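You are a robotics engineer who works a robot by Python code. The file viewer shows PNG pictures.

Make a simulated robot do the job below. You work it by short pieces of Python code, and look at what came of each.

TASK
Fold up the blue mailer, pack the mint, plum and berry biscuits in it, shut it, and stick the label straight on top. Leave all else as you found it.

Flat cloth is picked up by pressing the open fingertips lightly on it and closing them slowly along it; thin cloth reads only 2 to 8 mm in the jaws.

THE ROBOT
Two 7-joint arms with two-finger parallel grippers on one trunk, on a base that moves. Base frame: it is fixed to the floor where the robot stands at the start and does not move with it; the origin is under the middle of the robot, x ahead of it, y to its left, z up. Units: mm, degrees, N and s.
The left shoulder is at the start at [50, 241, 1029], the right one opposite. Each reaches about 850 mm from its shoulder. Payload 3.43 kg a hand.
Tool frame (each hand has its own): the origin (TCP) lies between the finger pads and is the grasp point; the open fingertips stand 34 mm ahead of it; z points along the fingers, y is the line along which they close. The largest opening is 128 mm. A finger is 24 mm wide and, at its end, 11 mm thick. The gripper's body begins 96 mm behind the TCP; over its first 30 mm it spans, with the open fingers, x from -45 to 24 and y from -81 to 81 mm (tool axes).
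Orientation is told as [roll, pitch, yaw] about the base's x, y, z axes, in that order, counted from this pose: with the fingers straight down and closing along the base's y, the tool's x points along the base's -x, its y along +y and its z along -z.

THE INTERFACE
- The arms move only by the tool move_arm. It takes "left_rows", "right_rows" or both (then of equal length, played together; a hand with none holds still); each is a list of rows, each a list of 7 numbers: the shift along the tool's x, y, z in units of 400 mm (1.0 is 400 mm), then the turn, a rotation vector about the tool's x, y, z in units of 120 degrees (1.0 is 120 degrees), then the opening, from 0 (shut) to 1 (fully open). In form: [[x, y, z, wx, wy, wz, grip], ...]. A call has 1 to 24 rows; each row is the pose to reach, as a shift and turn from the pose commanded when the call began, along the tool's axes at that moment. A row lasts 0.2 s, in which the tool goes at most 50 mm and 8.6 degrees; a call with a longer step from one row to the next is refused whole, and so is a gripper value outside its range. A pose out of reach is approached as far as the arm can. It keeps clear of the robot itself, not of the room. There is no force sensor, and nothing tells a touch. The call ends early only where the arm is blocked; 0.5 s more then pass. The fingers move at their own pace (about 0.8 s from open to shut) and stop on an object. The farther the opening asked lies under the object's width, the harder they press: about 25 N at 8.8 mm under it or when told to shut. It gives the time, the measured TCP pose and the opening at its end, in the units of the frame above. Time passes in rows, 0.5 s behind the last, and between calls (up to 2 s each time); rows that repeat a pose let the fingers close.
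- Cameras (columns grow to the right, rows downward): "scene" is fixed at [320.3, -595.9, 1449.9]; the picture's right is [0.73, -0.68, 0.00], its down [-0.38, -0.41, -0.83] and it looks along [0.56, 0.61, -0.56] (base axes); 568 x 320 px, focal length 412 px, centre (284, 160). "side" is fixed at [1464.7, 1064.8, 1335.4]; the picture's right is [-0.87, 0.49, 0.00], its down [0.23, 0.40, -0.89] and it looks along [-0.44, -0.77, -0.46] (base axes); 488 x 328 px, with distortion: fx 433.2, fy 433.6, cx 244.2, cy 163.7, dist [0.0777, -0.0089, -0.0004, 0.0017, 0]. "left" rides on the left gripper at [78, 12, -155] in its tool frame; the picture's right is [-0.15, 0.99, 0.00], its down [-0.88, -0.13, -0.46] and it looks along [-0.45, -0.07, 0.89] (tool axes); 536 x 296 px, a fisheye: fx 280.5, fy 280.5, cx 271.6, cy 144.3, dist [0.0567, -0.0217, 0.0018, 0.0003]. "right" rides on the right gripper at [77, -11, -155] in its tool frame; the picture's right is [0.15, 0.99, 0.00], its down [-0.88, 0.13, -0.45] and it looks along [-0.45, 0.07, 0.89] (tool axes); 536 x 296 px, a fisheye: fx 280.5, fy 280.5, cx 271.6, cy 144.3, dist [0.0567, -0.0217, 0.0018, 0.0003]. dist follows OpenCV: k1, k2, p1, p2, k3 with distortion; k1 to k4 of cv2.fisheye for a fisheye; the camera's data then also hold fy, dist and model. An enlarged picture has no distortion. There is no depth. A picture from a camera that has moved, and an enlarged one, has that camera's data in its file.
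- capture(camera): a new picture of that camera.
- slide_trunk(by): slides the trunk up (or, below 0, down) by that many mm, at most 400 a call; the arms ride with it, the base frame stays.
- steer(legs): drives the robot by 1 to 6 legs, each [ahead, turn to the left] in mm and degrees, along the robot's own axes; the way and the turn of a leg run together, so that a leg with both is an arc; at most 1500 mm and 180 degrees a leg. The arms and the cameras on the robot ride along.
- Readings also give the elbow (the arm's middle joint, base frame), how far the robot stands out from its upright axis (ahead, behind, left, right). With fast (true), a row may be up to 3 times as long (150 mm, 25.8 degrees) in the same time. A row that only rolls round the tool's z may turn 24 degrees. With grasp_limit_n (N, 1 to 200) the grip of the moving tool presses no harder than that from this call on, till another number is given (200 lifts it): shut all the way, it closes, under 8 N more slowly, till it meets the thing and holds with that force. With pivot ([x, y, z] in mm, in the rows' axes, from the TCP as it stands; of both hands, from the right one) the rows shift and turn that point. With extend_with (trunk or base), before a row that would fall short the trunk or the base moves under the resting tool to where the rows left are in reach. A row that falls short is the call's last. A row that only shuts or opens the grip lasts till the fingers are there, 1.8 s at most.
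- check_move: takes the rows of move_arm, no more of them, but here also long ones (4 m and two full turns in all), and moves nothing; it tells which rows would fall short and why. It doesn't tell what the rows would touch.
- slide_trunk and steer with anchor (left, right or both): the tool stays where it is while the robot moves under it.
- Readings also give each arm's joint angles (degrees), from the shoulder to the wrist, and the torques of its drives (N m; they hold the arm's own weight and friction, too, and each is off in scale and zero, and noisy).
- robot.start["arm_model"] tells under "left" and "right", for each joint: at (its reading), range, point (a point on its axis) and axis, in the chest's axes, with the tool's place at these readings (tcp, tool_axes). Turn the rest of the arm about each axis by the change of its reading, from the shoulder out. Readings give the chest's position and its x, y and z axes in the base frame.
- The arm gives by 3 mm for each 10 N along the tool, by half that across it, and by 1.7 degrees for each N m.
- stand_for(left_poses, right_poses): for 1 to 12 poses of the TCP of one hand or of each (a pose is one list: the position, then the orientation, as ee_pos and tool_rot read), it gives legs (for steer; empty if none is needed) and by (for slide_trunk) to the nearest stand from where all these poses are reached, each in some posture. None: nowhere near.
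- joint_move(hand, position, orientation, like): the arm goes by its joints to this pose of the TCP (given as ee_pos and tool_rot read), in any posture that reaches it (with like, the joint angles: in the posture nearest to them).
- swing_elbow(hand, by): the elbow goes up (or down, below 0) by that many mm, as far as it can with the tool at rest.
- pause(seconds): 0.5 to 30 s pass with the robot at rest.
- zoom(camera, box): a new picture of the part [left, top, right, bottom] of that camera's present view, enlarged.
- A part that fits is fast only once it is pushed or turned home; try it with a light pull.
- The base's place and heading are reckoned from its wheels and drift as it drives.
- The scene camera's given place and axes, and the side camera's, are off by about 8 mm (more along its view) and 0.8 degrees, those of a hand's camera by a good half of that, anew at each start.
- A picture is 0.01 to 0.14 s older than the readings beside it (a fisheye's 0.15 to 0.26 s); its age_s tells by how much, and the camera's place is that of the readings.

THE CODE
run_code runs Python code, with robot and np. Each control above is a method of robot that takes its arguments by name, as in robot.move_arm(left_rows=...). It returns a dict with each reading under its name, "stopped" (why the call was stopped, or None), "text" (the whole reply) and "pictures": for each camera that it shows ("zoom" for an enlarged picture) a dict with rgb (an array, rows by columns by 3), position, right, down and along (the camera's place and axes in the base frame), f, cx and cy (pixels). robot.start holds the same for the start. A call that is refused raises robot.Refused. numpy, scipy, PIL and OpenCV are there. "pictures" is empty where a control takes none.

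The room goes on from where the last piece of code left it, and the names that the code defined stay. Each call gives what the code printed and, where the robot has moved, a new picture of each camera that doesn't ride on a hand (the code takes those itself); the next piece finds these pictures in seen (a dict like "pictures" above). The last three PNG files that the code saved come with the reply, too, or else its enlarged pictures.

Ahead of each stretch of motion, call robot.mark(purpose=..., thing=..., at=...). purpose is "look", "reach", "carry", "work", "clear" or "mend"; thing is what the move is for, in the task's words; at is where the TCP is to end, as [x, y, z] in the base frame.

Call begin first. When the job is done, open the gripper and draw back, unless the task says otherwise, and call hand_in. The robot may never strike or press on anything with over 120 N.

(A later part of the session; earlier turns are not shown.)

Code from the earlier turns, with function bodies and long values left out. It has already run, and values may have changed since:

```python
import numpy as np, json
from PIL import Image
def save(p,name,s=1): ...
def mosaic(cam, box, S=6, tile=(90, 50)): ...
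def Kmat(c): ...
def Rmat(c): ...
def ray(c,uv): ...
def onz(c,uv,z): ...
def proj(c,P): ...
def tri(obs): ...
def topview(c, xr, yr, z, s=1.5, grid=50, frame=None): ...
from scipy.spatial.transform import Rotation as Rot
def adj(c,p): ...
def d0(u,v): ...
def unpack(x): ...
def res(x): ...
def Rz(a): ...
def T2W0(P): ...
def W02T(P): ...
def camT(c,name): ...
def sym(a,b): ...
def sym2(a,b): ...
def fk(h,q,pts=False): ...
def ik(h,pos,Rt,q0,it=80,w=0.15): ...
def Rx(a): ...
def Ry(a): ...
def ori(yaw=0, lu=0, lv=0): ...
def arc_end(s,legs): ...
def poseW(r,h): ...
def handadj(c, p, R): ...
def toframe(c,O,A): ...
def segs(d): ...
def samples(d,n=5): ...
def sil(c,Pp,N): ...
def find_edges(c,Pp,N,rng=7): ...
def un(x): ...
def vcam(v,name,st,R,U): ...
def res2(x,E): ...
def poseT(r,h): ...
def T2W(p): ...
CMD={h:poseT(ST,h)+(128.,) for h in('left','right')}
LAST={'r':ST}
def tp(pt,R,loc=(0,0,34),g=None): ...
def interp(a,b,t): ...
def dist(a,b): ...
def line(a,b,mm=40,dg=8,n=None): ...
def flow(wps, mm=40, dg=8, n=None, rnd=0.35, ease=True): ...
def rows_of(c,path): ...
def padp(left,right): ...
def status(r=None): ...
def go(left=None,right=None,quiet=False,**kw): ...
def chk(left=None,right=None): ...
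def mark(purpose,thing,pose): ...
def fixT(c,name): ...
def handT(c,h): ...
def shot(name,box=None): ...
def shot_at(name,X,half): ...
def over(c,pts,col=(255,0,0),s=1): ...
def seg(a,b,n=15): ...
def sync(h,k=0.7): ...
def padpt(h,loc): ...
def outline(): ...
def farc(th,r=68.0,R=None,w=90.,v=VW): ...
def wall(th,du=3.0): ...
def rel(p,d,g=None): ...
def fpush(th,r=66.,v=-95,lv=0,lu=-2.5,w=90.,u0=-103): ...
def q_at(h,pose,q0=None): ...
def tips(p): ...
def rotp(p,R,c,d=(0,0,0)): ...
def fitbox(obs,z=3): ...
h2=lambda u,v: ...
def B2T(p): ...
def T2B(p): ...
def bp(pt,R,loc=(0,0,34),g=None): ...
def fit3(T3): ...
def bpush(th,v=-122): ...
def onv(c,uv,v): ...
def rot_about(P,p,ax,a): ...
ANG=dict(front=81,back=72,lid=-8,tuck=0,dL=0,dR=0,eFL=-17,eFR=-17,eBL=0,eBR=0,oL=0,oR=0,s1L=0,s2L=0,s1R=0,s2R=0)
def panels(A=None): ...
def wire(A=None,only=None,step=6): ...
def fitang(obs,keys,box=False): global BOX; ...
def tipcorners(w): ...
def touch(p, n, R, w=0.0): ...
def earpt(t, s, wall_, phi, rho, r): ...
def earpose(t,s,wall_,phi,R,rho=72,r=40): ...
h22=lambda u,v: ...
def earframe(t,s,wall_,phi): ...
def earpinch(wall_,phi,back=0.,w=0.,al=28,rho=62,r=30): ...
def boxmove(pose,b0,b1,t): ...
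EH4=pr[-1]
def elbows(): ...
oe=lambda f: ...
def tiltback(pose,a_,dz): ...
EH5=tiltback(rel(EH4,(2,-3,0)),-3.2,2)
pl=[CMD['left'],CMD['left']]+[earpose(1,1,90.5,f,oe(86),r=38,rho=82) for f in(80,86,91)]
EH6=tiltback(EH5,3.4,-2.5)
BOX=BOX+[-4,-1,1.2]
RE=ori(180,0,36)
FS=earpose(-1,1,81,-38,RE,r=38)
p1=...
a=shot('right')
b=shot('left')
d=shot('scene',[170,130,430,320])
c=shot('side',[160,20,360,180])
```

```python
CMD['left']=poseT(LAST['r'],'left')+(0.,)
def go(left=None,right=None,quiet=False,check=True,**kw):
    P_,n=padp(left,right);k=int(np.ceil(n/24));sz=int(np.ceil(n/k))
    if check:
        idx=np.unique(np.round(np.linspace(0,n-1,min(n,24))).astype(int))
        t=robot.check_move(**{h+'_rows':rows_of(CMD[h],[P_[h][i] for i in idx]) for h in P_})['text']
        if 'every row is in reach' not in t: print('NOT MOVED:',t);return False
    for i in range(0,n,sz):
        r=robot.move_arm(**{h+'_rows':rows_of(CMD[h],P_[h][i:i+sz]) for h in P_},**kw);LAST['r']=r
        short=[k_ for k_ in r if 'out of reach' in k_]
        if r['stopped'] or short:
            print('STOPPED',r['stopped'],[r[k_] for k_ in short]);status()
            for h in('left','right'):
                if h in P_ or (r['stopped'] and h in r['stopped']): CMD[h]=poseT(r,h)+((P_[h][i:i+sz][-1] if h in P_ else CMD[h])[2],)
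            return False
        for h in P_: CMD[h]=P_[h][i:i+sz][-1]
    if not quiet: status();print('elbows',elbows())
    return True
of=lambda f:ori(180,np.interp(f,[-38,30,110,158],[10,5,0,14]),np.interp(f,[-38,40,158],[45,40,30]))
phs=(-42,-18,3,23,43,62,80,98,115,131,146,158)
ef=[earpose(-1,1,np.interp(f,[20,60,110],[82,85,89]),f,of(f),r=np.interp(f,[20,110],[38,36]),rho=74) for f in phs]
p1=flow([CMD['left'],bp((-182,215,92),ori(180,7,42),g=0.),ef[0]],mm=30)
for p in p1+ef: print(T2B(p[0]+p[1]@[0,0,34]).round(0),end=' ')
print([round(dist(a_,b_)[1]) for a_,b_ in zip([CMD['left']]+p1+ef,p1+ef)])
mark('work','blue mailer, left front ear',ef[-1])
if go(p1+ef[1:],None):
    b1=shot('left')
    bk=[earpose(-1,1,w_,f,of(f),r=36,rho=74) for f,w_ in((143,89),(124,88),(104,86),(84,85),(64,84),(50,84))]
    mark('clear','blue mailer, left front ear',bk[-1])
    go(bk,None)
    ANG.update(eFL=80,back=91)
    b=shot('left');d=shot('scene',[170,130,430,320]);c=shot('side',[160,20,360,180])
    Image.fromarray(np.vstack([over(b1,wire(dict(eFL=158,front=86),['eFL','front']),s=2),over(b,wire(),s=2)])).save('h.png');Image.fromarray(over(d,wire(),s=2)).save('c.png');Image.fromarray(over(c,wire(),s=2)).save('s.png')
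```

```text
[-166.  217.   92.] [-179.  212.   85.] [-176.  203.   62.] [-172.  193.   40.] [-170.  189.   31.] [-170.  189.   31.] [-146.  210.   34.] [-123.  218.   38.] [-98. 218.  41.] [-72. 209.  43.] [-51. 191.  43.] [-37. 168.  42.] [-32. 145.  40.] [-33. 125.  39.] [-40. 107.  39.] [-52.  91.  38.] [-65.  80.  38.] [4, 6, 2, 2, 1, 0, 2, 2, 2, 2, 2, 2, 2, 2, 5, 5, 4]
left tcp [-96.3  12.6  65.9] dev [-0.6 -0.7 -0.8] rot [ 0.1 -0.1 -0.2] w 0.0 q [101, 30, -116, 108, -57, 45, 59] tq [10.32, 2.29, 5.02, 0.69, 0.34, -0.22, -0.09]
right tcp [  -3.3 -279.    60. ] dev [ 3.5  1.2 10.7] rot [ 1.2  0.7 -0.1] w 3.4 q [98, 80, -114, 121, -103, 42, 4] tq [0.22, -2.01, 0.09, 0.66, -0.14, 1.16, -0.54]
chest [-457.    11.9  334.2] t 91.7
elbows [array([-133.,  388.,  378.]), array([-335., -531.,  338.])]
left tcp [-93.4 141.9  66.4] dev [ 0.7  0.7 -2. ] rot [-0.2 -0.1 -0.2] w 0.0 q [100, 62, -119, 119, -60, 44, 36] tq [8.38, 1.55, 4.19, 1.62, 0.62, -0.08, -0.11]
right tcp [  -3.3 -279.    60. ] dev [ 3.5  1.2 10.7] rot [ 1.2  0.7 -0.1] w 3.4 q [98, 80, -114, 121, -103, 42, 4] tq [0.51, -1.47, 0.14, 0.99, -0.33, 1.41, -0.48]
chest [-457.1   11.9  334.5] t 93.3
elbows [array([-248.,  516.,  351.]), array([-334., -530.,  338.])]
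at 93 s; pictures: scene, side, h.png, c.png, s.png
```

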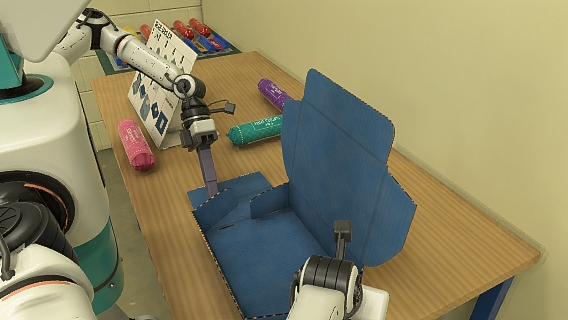

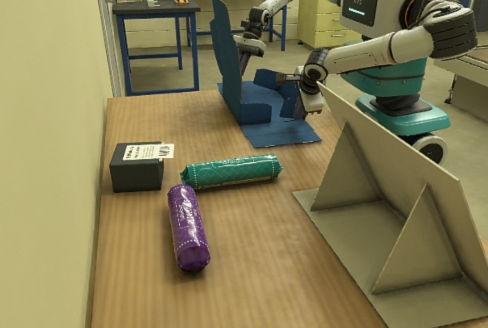

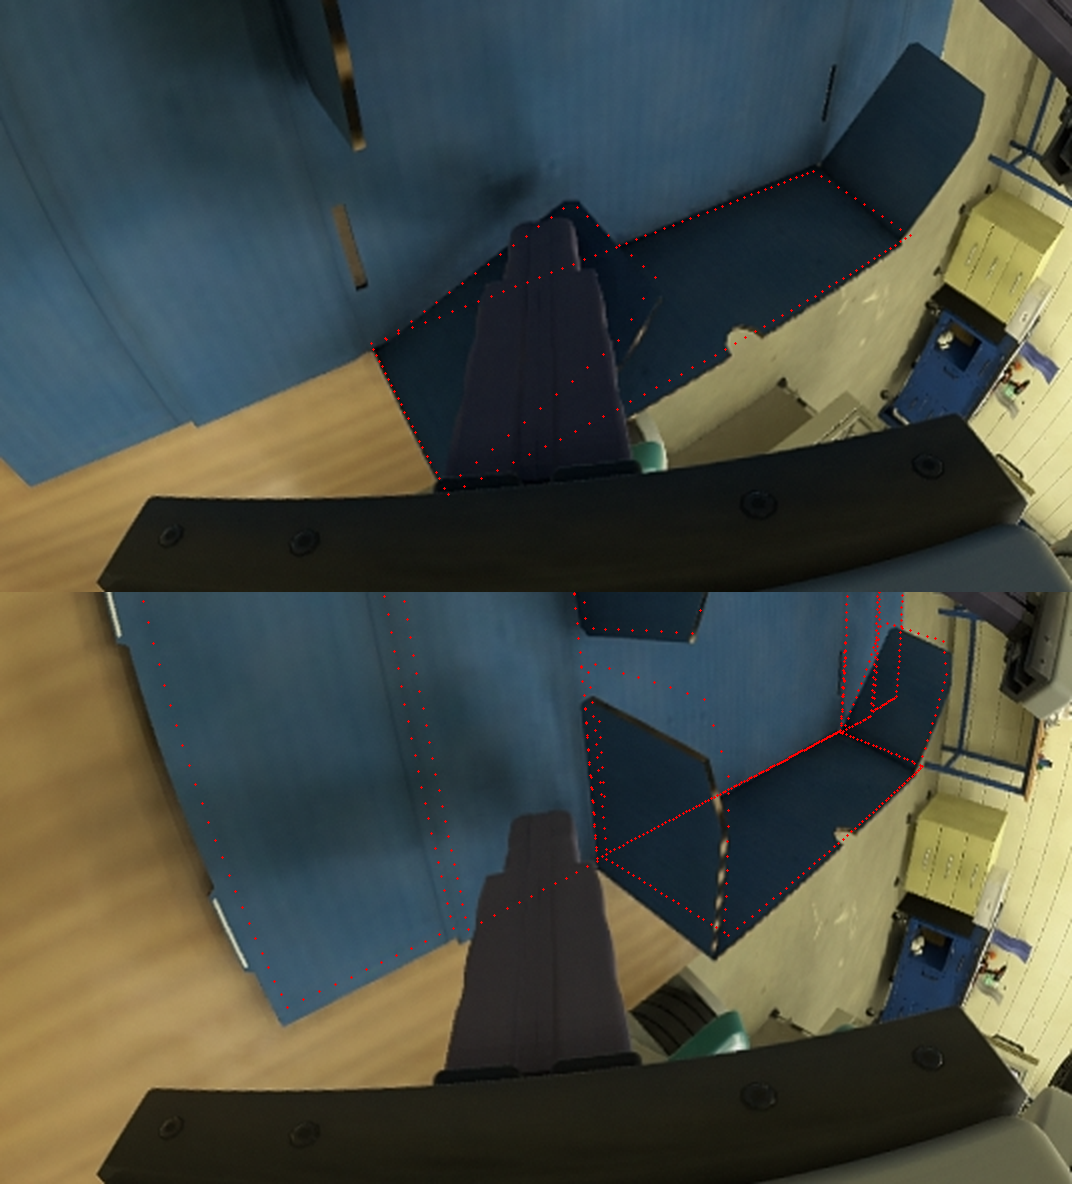

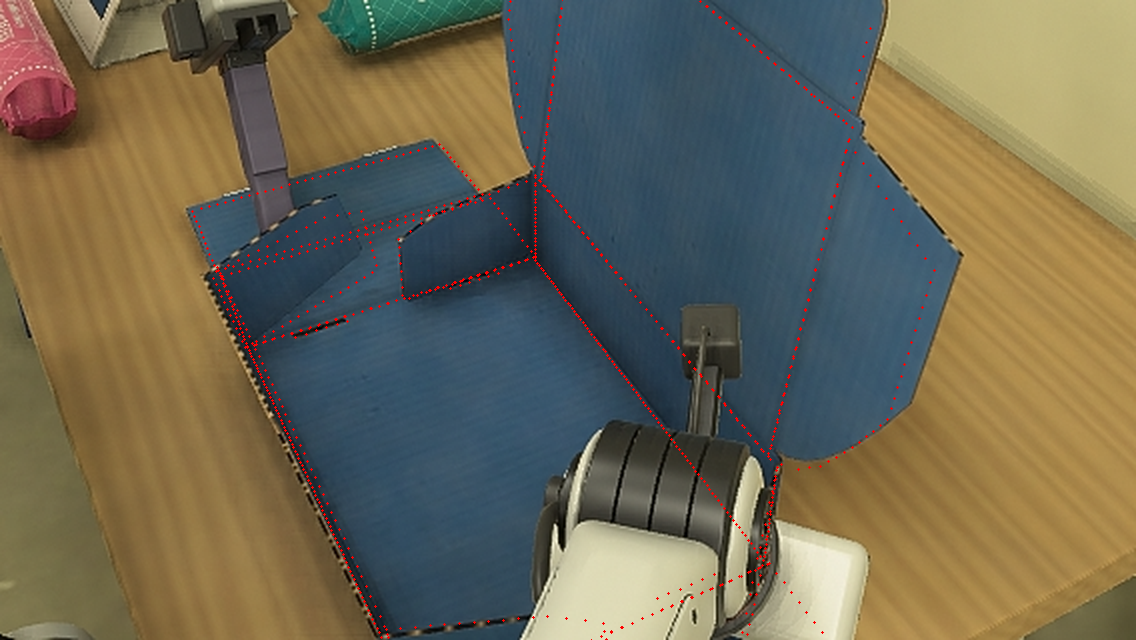

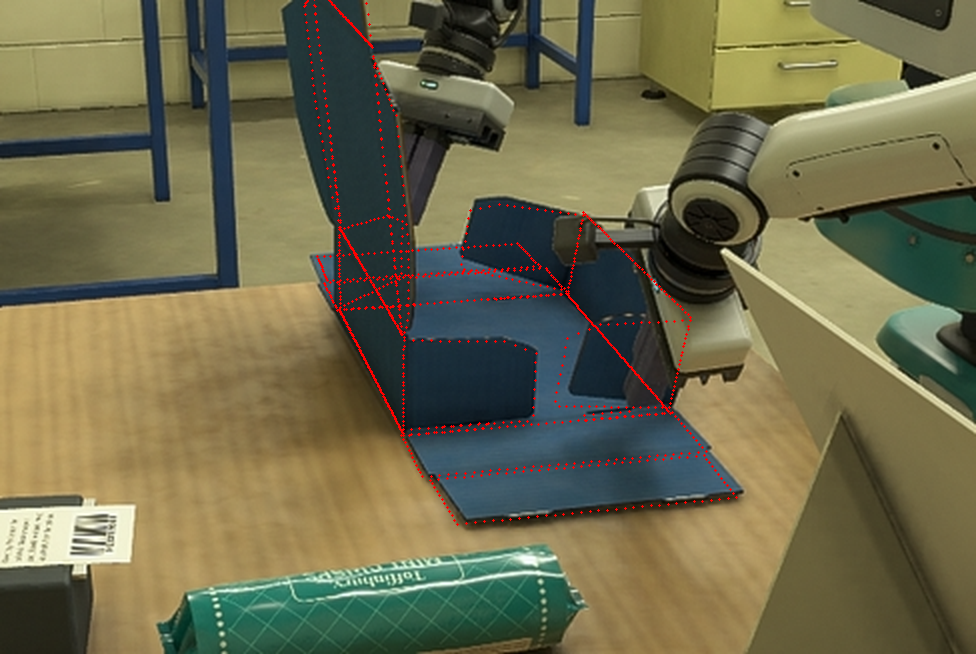

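```python
T3={'RR rear':([(a,h2(504,159))],None)}
for k,o in {'front corner':[(b,h2(286,1025-592)),(d,h2(188,209)),(c,h2(743,491))],'rear corner':[(d,h2(433,140)),(c,h2(457,520))],'tab f':[(b,h2(232,934-592)),(d,h2(241,191)),(c,h2(686,497))],'outer front':[(b,h2(461,944-592)),(c,h2(710,447))],'slot':[(d,h2(319,328)),(c,h2(610,411))]}.items():
    X,e=tri(o);print(k,T2B(X).round(1),e)
BOX0=BOX.copy()
fitang([(d,h2(335,196),'eFL',3),(d,h2(361,246),'eFL',2),(b,h2(709,762-592),'eFL',3),(b,h2(592,698-592),'eFL',2),(d,h2(207,276),'front',2),(b,h2(716,955-592),'front',2),(d,h2(380,635),'front',1),(c,h2(569,390),'eFL',2)],['front','eFL'])
e=shot('side',[225,125,330,160]);save(e,'s.png',2.4)
```

```text
front corner [-104.2  306.5    5.7] [1.7, 1.9, 1.4]
rear corner [ 98.6 307.3   5.3] [2.6, 2.6]
tab f [-61.6 309.8   6.5] [1.8, 1.7, 1.7]
outer front [-107.   231.7    8.7] [0.0, 0.0]
slot [-58.4 140.5   4.8] [0.3, 0.3]
{'front': 72.8, 'eFL': 72.2} [-41.6 -86.1  -2.4] [-1.1 -1.8 -1.5 -1.7 -0.4 -2.9  1.6 -3.  -3.1 -0.4  4.  -1.6 -9.2  1.8
  0.8  1.7]
at 93 s; pictures: s.png
```

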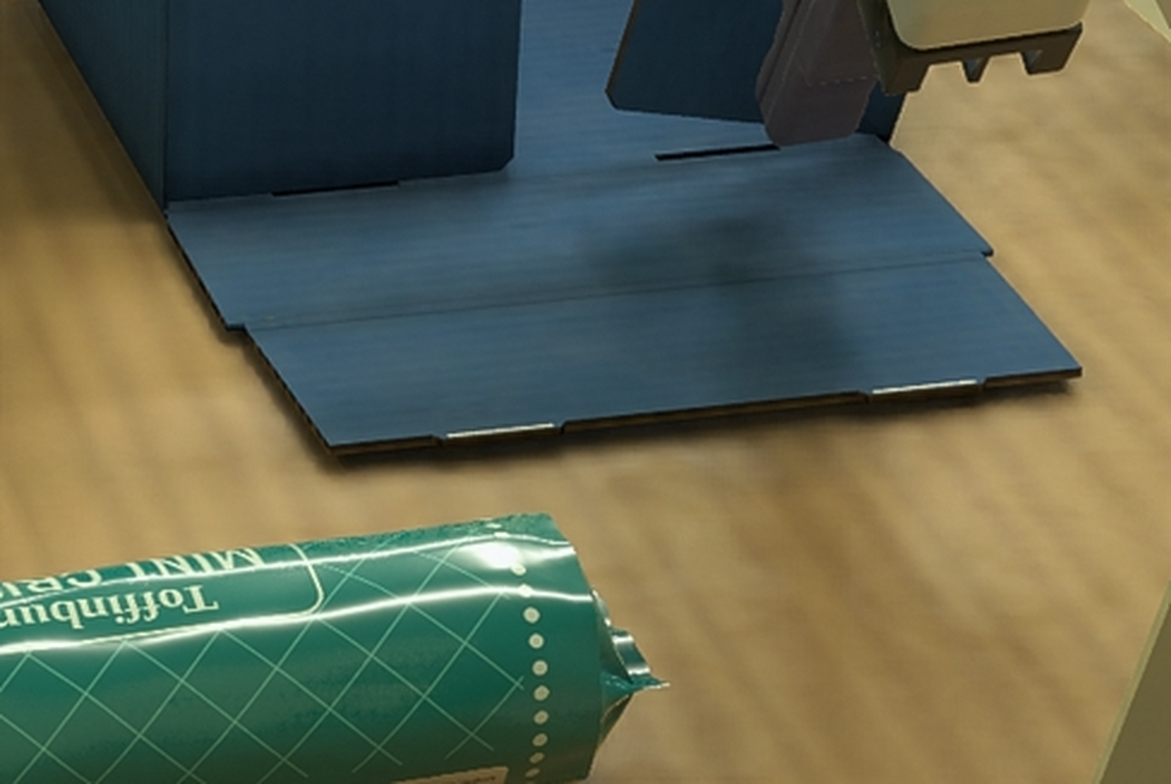

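```python
def chain(th,be,d):
    u_=lambda a_:np.array([np.cos(np.radians(a_)),np.sin(np.radians(a_))])
    C1=np.array([146.6,1.5])+76.8*u_(th);C2=C1+6.6*u_(th+be/2);e=u_(th+be)
    return C2+d*e+1.5*np.array([e[1],-e[0]])
def lpad(x,z,lv=6,lu=0,w=90.,u=8): return bp((u,x,z),ori(180,lu,lv),(0,-w/2,34),w)
EH7=rel(EH6,(0,0,-3))
S0_=lpad(314,1.2);S1_=lpad(301.5,1.0)
p1=flow([CMD['left'],lpad(285,55,lv=18,w=60.,u=-20),lpad(318,26),S0_],mm=36)+line(S0_,S1_,n=2)
for p in p1: print([T2B(p[0]+p[1]@[0,s_*(p[2]/2),34]).round(0).tolist() for s_ in(-1,1)])
mark('reach','blue mailer, left side wall',S1_)
go(p1,[EH7])
print(T2B(padpt('left',(0,-45.3,34))))
b=shot_at('left',B2T((8,305,2)),50);e=shot('side',[225,110,330,170])
Image.fromarray(over(b,None,s=1.5)).save('h.png');save(e,'s.png',2)
```

```text
[[-55.0, 220.0, 43.0], [-54.0, 209.0, 50.0]]
[[-39.0, 249.0, 46.0], [-39.0, 218.0, 62.0]]
[[-23.0, 278.0, 50.0], [-23.0, 226.0, 69.0]]
[[-6.0, 302.0, 39.0], [-6.0, 228.0, 55.0]]
[[8.0, 316.0, 15.0], [8.0, 227.0, 24.0]]
[[8.0, 314.0, 1.0], [8.0, 224.0, 11.0]]
[[8.0, 308.0, 1.0], [8.0, 218.0, 11.0]]
[[8.0, 302.0, 1.0], [8.0, 212.0, 10.0]]
left tcp [-23.8 178.2  39. ] dev [-1.1  4.5 -0.5] rot [1.  0.1 0.1] w 92.4 q [109, 37, -127, 107, -78, 58, 59] tq [9.57, -0.78, 6.25, 2.63, 1.44, -1.45, -0.15]
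right tcp [  -3.4 -278.9   59.9] dev [ 3.4  1.3 13.6] rot [ 1.2  0.5 -0.2] w 3.2 q [97, 80, -114, 121, -104, 42, 5] tq [-1.36, -3.59, -1.84, 1.63, 0.29, 1.59, -0.54]
chest [-457.2   11.8  337.1] t 95.2
elbows [array([-158.,  425.,  412.]), array([-335., -532.,  337.])]
[  6.5443587  306.95151142   1.22038393]
at 95 s; pictures: scene, side, h.png, s.png
```

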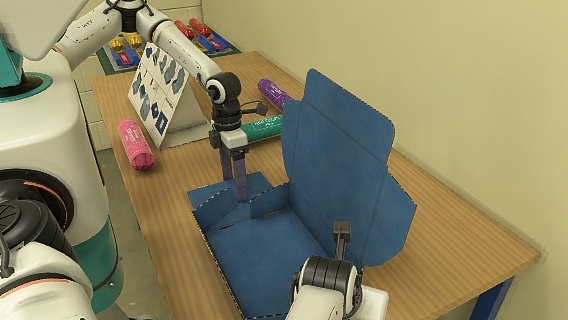

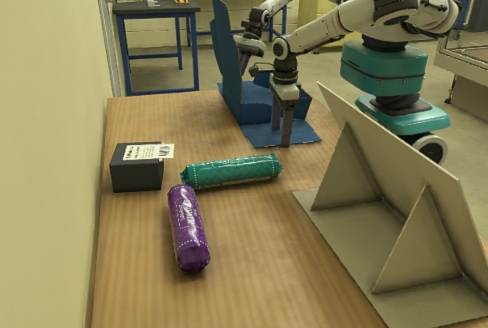

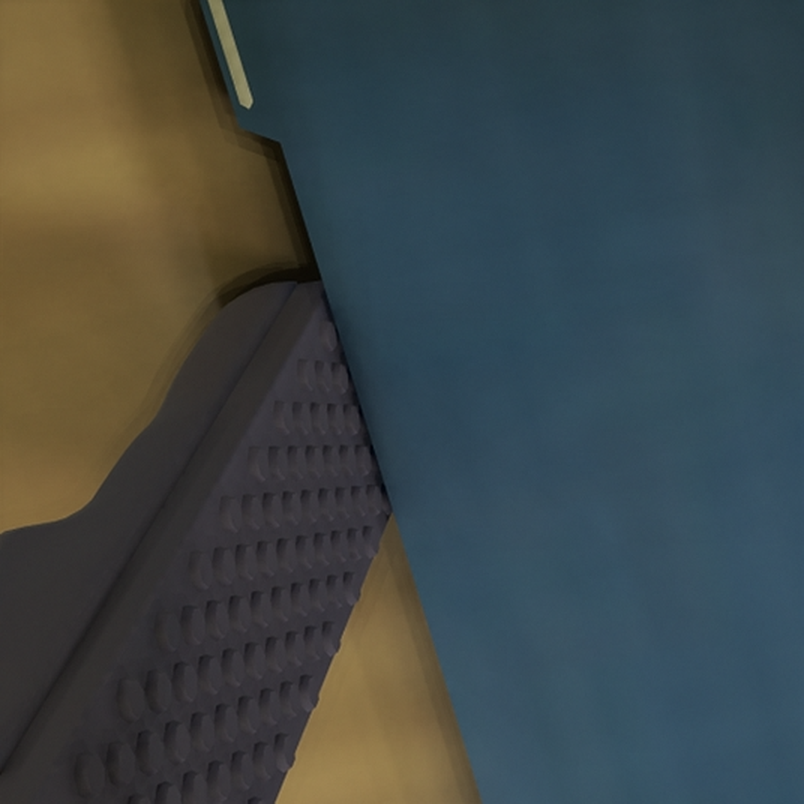

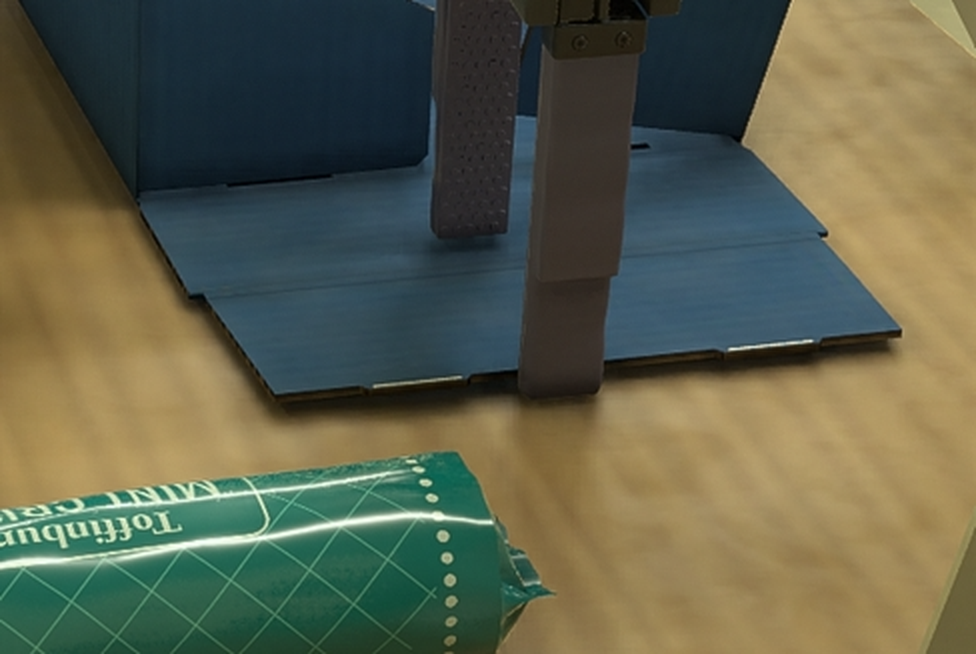

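```python
BOX=BOX+[0,2.2,0]
def lp(th,be,d,dz=0,**k):
    x,z=chain(th,be,d);return lpad(x,z+dz,**k)
seq=[(1,5,69.5,-1),(2,15,69.5,-1),(5,26,69.5,-1),(11,35,69.5,-1),(20,41,69,-1),(31,45,68,-1),(43,48,68,0)]
p1=[lp(*s_) for s_ in seq]
mark('work','blue mailer, left side wall',lp(94,56,67))
go(p1,None)
ANG.update(oL=42,s1L=24,s2L=24)
b=shot('left');c=shot('side',[160,20,360,180]);d=shot('scene',[170,110,400,300])
Image.fromarray(over(b,wire(),s=2)).save('h.png');Image.fromarray(over(d,wire(),s=2)).save('c.png');Image.fromarray(over(c,wire(),s=2)).save('s.png')
```

```text
left tcp [-28.3  80.1 164.3] dev [-1.6  0.  -2.1] rot [ 0.3 -0.1 -0.1] w 90.8 q [120, 25, -115, 102, -63, 70, 65] tq [10.0, 2.39, 4.0, -0.89, 0.67, -0.39, 0.01]
right tcp [  -3.4 -278.9   58.4] dev [ 3.4  1.3 12.1] rot [ 1.1  0.4 -0.1] w 3.5 q [97, 80, -114, 122, -104, 42, 5] tq [-1.57, -2.37, -1.58, 0.66, 0.09, 1.35, -0.56]
chest [-457.7   13.4  333.1] t 97.0
elbows [array([-149.,  367.,  470.]), array([-335., -531.,  338.])]
at 97 s; pictures: scene, side, h.png, c.png, s.png
```

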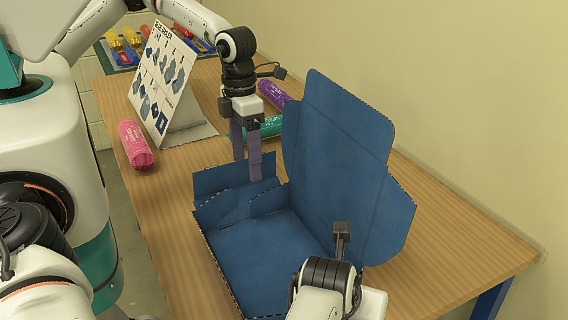

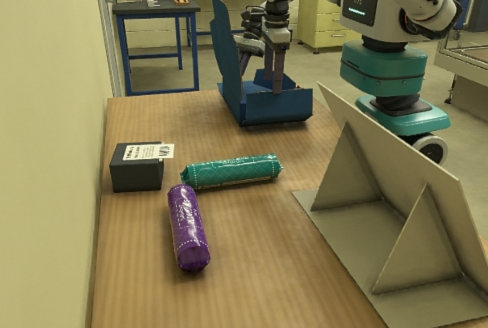

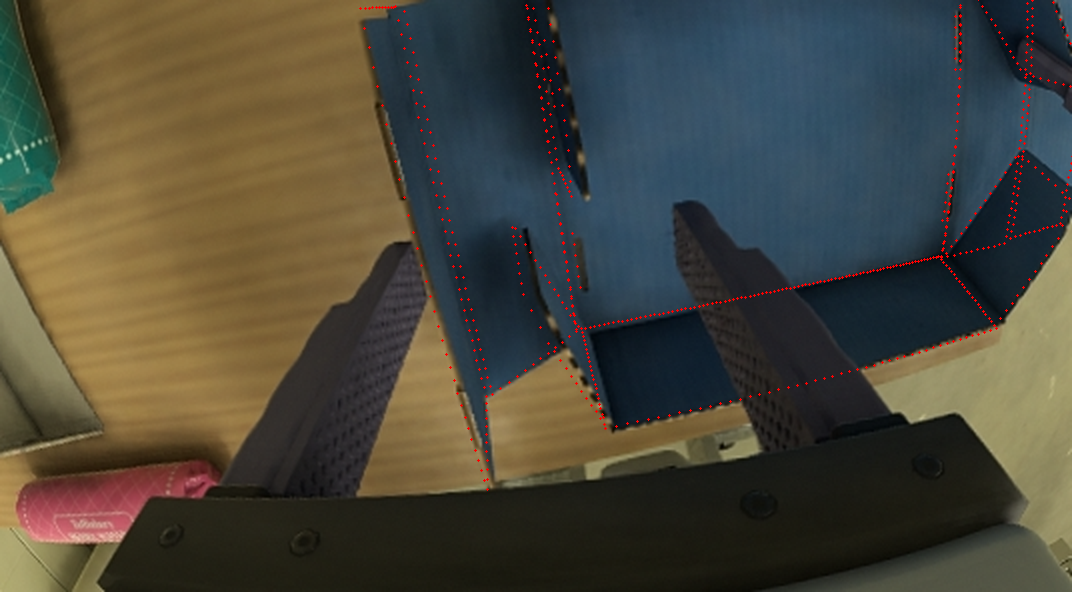

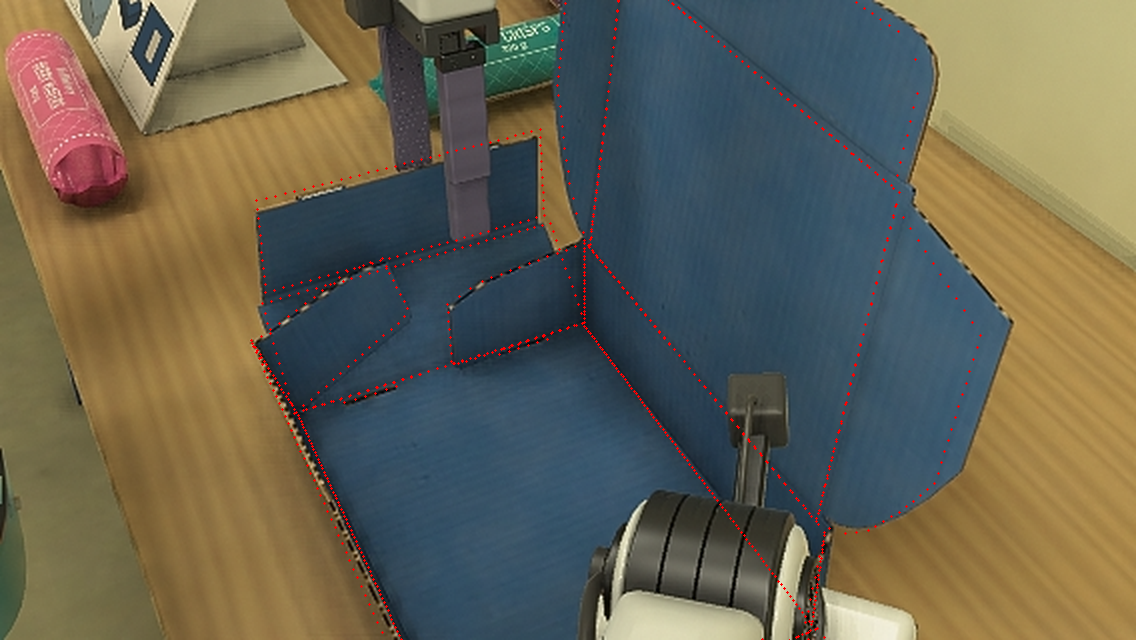

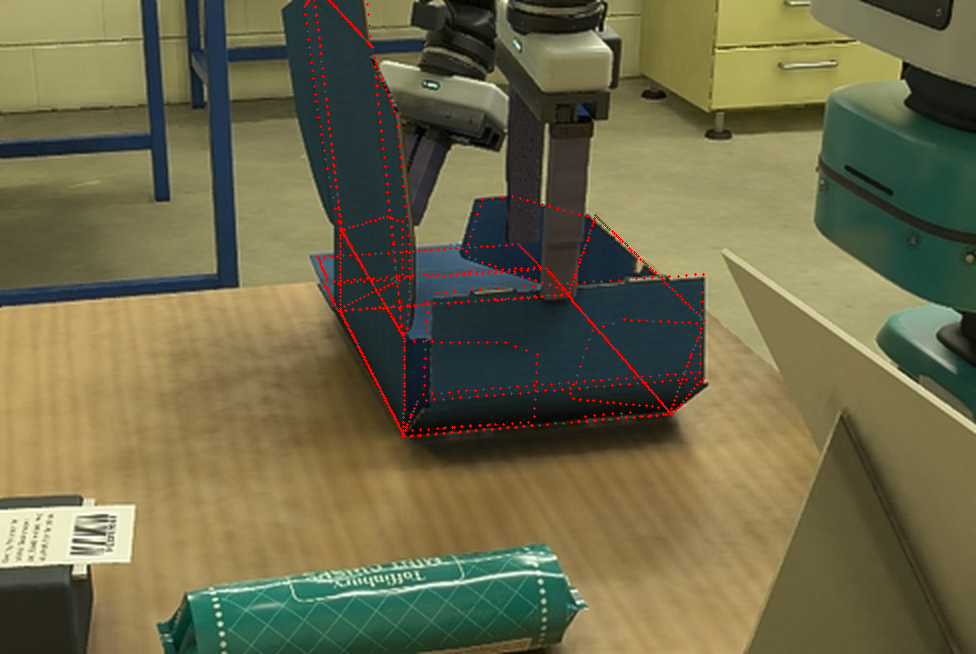

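```python
seq=[(54,50,68,0,-1),(65,52,67,0,-3),(76,54,67,0,-5),(86,55,67,0,-7),(94,56,67,0,-8)]
p1=[lp(t,be,d_,dz,lu=lu) for t,be,d_,dz,lu in seq]
go(p1,None)
ANG.update(oL=90,s1L=31,s2L=31,eFL=90)
b=shot('left');c=shot('side',[160,20,360,180]);d=shot('scene',[170,110,400,300])
Image.fromarray(over(b,wire(),s=2)).save('h.png');Image.fromarray(over(d,wire(),s=2)).save('c.png');Image.fromarray(over(c,wire(),s=2)).save('s.png')
```

```text
left tcp [-38.4 -47.3 155.7] dev [-1.1 -2.5 -0.9] rot [ 0.4  0.3 -0.3] w 90.9 q [120, 4, -112, 96, -68, 63, 80] tq [9.76, 5.72, 4.59, -2.86, -0.05, -0.41, -0.05]
right tcp [  -3.3 -279.    58.3] dev [ 3.5  1.2 12. ] rot [ 1.2  0.3 -0. ] w 3.5 q [97, 80, -114, 122, -104, 42, 5] tq [-1.35, -2.57, -1.67, 0.73, 0.18, 1.51, -0.57]
chest [-457.9   13.   333.1] t 98.4
elbows [array([-132.,  257.,  479.]), array([-336., -534.,  336.])]
at 98 s; pictures: scene, side, h.png, c.png, s.png
```

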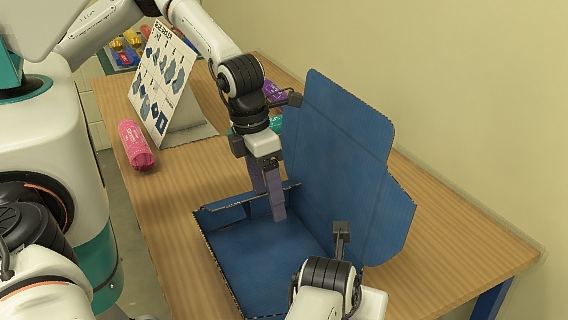

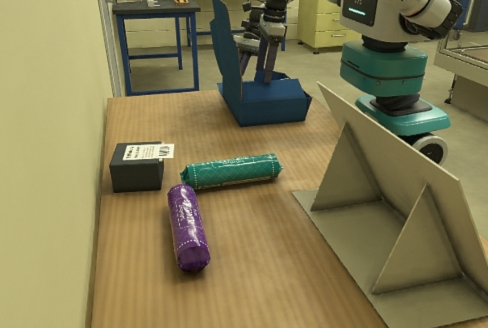

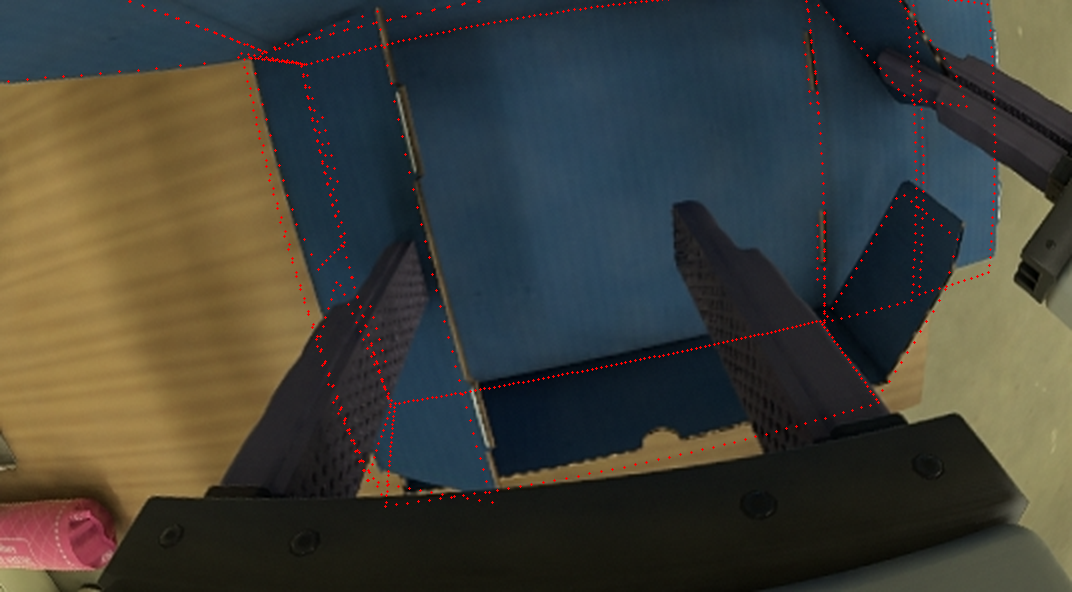

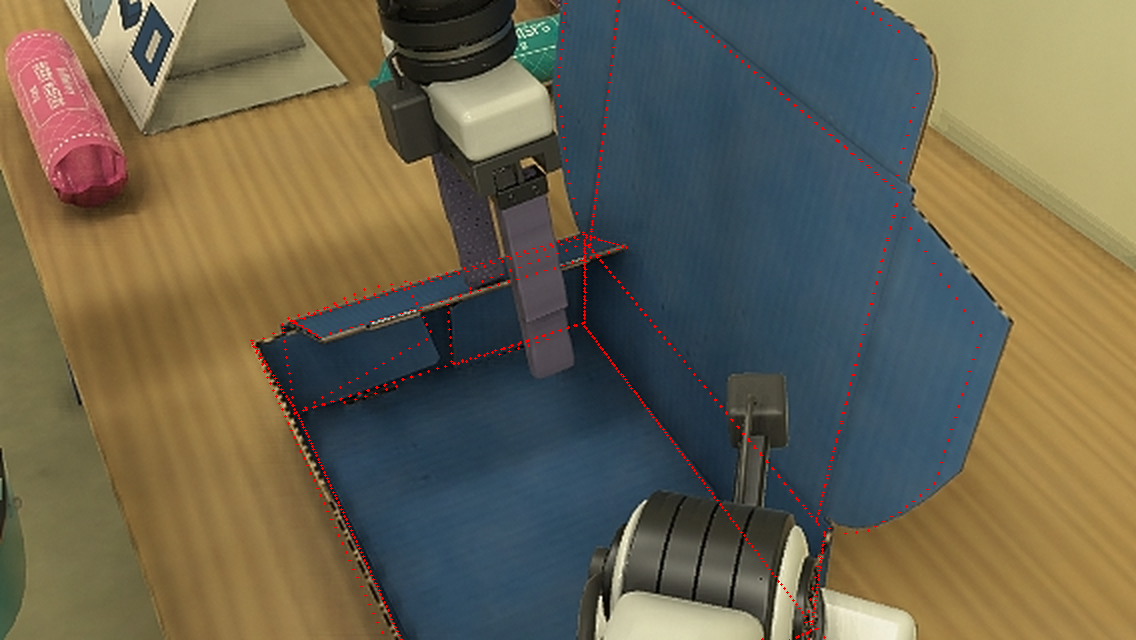

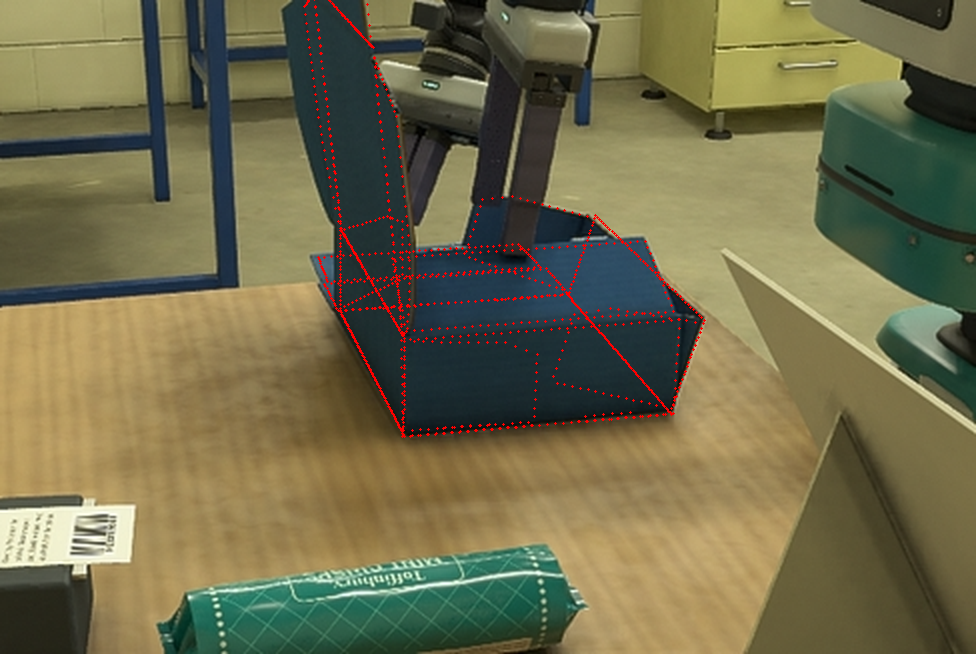

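```python
def ledge(th,be,dz=-6,**k):
    x,z=chain(th,be,74.7);return lpad(x,z+dz,**k)
p1=[lp(86,50,68,lu=-7),lp(76,40,68,lu=-6),lp(66,30,68,lu=-5),ledge(56,20,lu=-4),ledge(47,10,lu=-4),ledge(39,2,lu=-4),lpad(286,92,lu=-6)]
for p in p1: print(T2B(p[0]+p[1]@[0,-45,34]).round(0),end='')
mark('clear','blue mailer, left side wall',p1[-1])
go(p1,None)
ANG.update(oL=41,s1L=1,s2L=1,eFL=75,front=76)
b=shot('left');c=shot('side',[160,20,360,180]);d=shot('scene',[170,110,400,300])
Image.fromarray(over(b,wire(),s=2)).save('h.png');Image.fromarray(over(d,wire(),s=2)).save('c.png');Image.fromarray(over(c,wire(),s=2)).save('s.png')
```

```text
[  8. 102. 133.][  8. 136. 144.][  8. 173. 146.][  8. 212. 137.][  8. 245. 119.][  8. 269.  96.][  8. 286.  92.]left tcp [-28.8 158.6 129.5] dev [-1.4 -1.9 -0.8] rot [-0.3  0.1 -0.4] w 90.2 q [121, 40, -122, 114, -75, 63, 64] tq [9.11, 1.54, 4.5, -1.75, -0.04, 0.03, -0.12]
right tcp [  -3.3 -279.1   58.3] dev [ 3.6  1.1 12. ] rot [ 1.4  0.2 -0.2] w 3.4 q [97, 80, -114, 122, -104, 42, 5] tq [-1.1, -2.77, -1.64, 0.85, -0.19, 1.85, -0.49]
chest [-457.1   10.4  337.6] t 100.1
elbows [array([-187.,  436.,  459.]), array([-336., -535.,  337.])]
at 100 s; pictures: scene, side, h.png, c.png, s.png
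```

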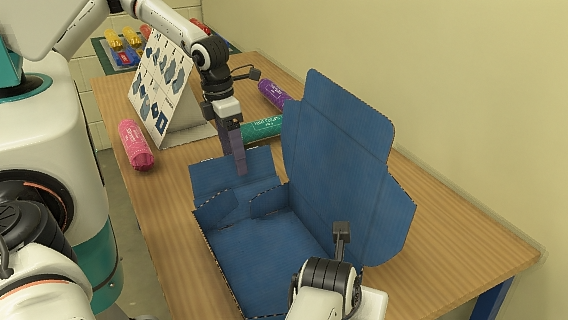

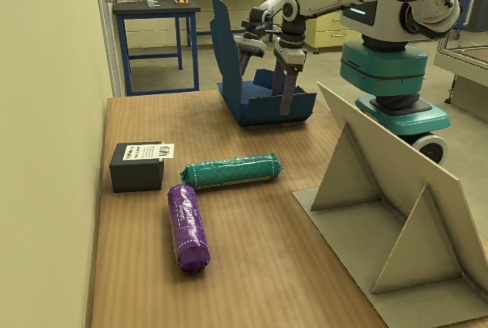

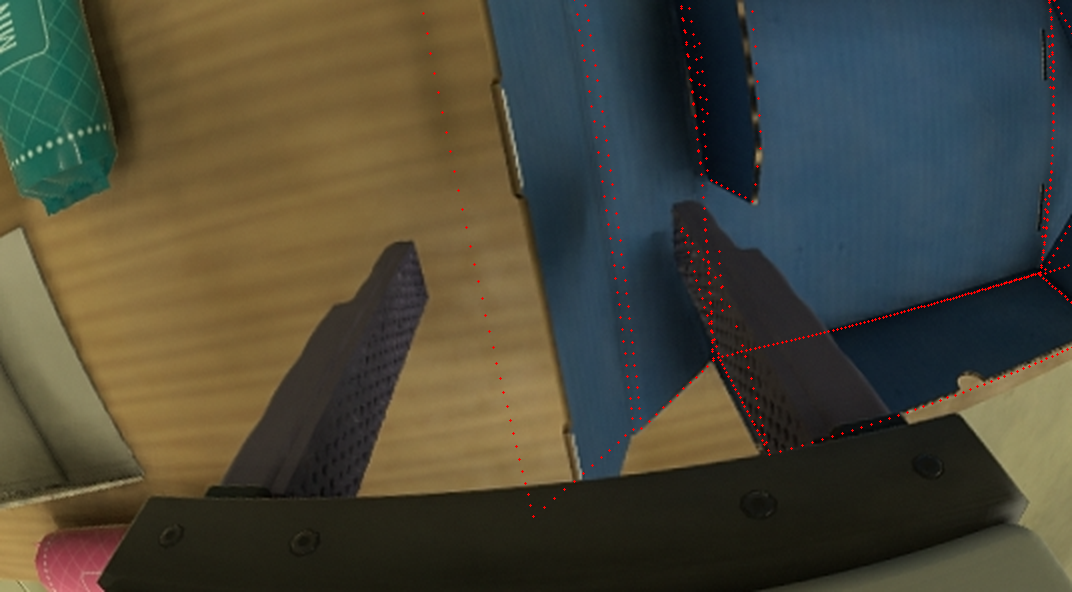

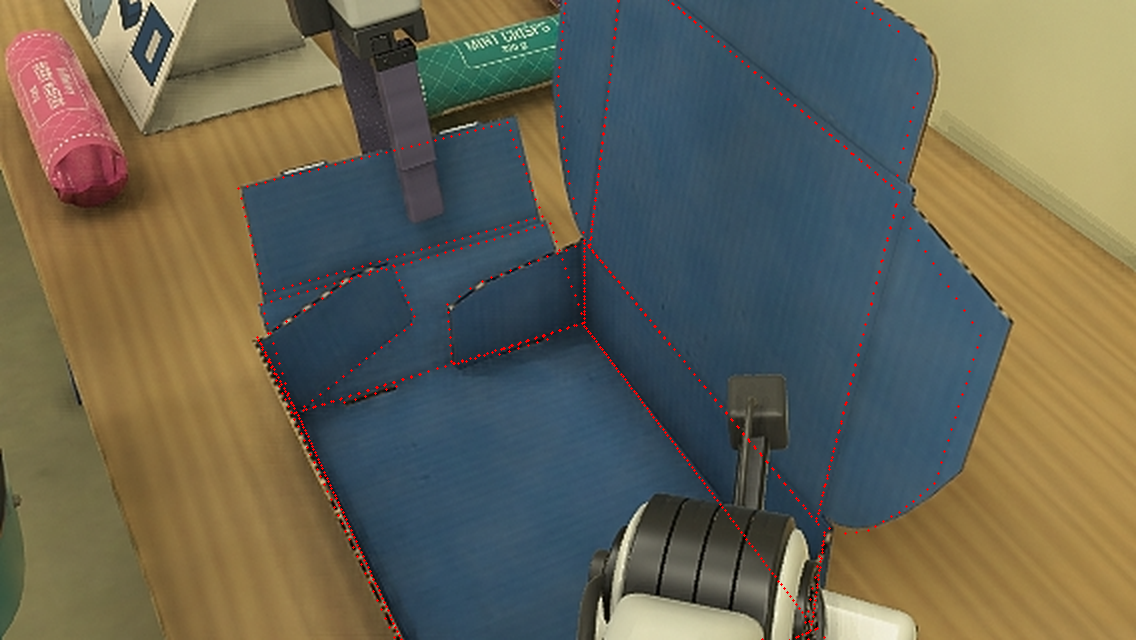

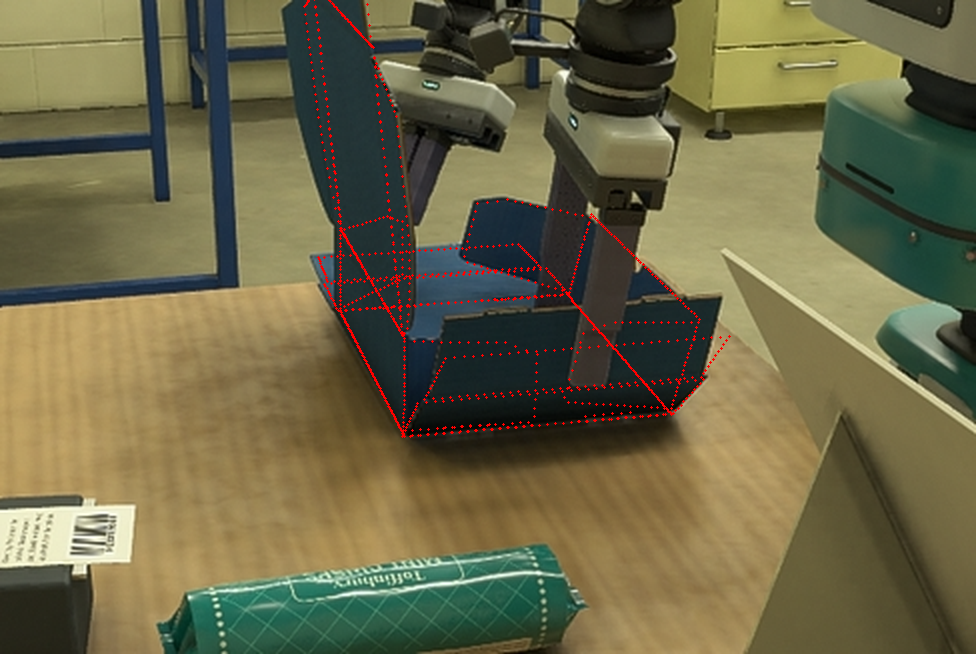

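```python
ANG.update(oL=39,s1L=11,s2L=11)
def earpinchL(wall_,phi,back=0.,w=0.,al=28,rho=62,r=35):
    o,up,dr,n=earframe(1,1,wall_,phi);a_=np.radians(al)
    z=-(up*np.cos(a_)+dr*np.sin(a_));y=-n;R=np.column_stack([np.cross(y,z),y,z])
    return bp(o+up*r+dr*rho-z*back,R,(0,0,34),w)
LP=earpinchL(91,91,w=26.)
print(LP[1].round(2))
p1=flow([CMD['left'],bp((4,238,145),ori(180,-10,4),g=70.),bp((-4,160,140),ori(180,-22,0),g=34.),earpinchL(91,91,back=62,w=26.),LP],mm=34)
for p in p1: print([T2B(p[0]+p[1]@[0,s_*(p[2]/2+5),34]).round(0).tolist() for s_ in(-1,1)])
mark('reach','blue mailer, left back ear',LP)
if go(p1,None):
    b=shot('left');Image.fromarray(over(b,wire(),s=2)).save('h.png')
```

```text
[[ 0.87 -0.02  0.48]
 [-0.02 -1.   -0.01]
 [ 0.48  0.   -0.87]]
[[7.0, 286.0, 113.0], [6.0, 194.0, 121.0]]
[[3.0, 263.0, 140.0], [2.0, 188.0, 145.0]]
[[-0.0, 223.0, 141.0], [-1.0, 164.0, 143.0]]
[[-1.0, 185.0, 134.0], [-1.0, 140.0, 134.0]]
[[7.0, 167.0, 107.0], [8.0, 129.0, 107.0]]
[[20.0, 160.0, 77.0], [21.0, 124.0, 77.0]]
[[36.0, 160.0, 47.0], [37.0, 124.0, 47.0]]
[[43.0, 160.0, 35.0], [44.0, 124.0, 35.0]]
left tcp [-11.3  55.8  65.2] dev [-2.4 -1.   0.1] rot [-0.2  0.  -0.2] w 26.1 q [116, 10, -128, 118, -114, 57, 115] tq [9.61, 3.72, 3.29, -1.28, -0.37, 0.34, -0.05]
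right tcp [  -3.3 -279.1   58.2] dev [ 3.6  1.1 11.9] rot [ 1.4  0.2 -0.2] w 3.4 q [97, 80, -114, 122, -104, 42, 5] tq [-1.3, -2.25, -1.69, 0.82, -0.08, 1.64, -0.55]
chest [-458.    12.1  335.3] t 102.5
elbows [array([-125.,  290.,  459.]), array([-339., -533.,  336.])]
at 103 s; pictures: scene, side, h.png
```

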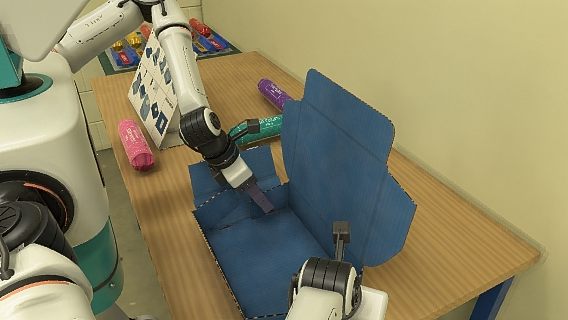

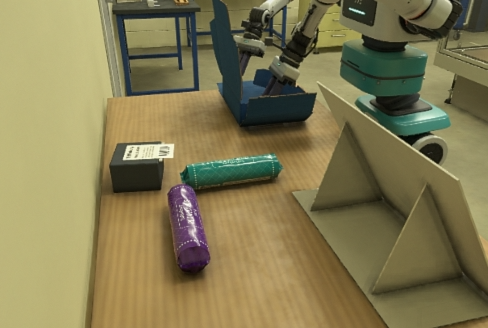

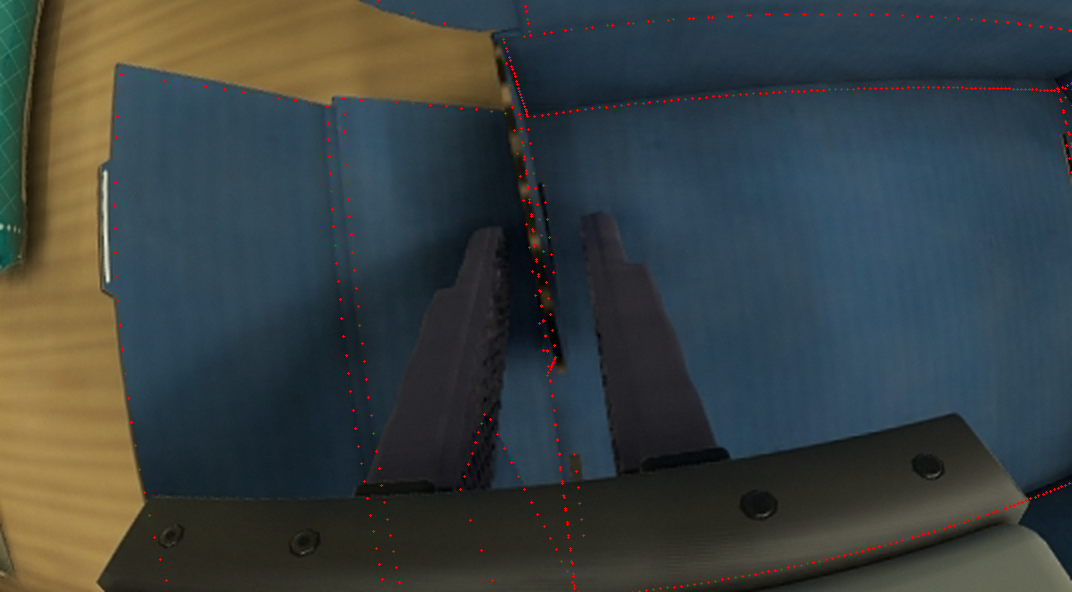

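```python
mark('work','blue mailer, left back ear',LP)
go([rel(LP,(0,0,0),0.)],None,quiet=True)
ax=Rz(BOX[2])@[0,-1,0]
LH=rotp(rel(LP,(0,0,0),0.),Rot.from_rotvec(ax*np.radians(1.2)).as_matrix(),B2T((105.9,143,1.5)),(0,0,-8))
pm,Rm=poseT(LAST['r'],'right');RM=(pm+[0,0,-1],Rm,0.)
a_=np.radians(28);hin=pm+Rm@[0,0,34]+Rm@np.array([62*np.cos(a_)-28.5*np.sin(a_)*0,0,0])*0
# hinge foot as seen from the right hand's grip
o,up,dr,n=earframe(1,-1,90,90);ref=earpinch(90,90);loc=(B2T(o)-ref[0])@ref[1];locd=(Rz(BOX[2])@dr)@ref[1]
print('hinge by hand',T2B(pm+Rm@loc).round(1),'ear dir',((Rm@locd)@Rz(BOX[2])).round(3))
go(line(CMD['left'],LH,n=2),line(CMD['right'],RM,n=2))
a=shot('right');Image.fromarray(over(a,wire(),s=2)).save('h.png')
```

```text
hinge by hand [ 110.3 -139.8    6.1] ear dir [-0.74  -0.666 -0.096]
left tcp [-11.1  55.2  61.8] dev [-1.  -1.7  6.4] rot [0.4 1.  0.9] w 2.1 q [116, 9, -129, 118, -114, 58, 116] tq [5.41, 0.87, 2.88, 1.81, -0.35, -1.27, -0.42]
right tcp [  -3.5 -280.3   59.8] dev [-0.2 -1.2  2.6] rot [ 0.6  0.9 -0.3] w 2.5 q [97, 80, -114, 121, -101, 42, 3] tq [6.04, -4.16, 6.52, 1.99, 0.09, -0.91, -0.51]
chest [-457.8   11.6  335.1] t 104.2
elbows [array([-124.,  286.,  460.]), array([-339., -533.,  336.])]
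at 104 s; pictures: scene, side, h.png
```

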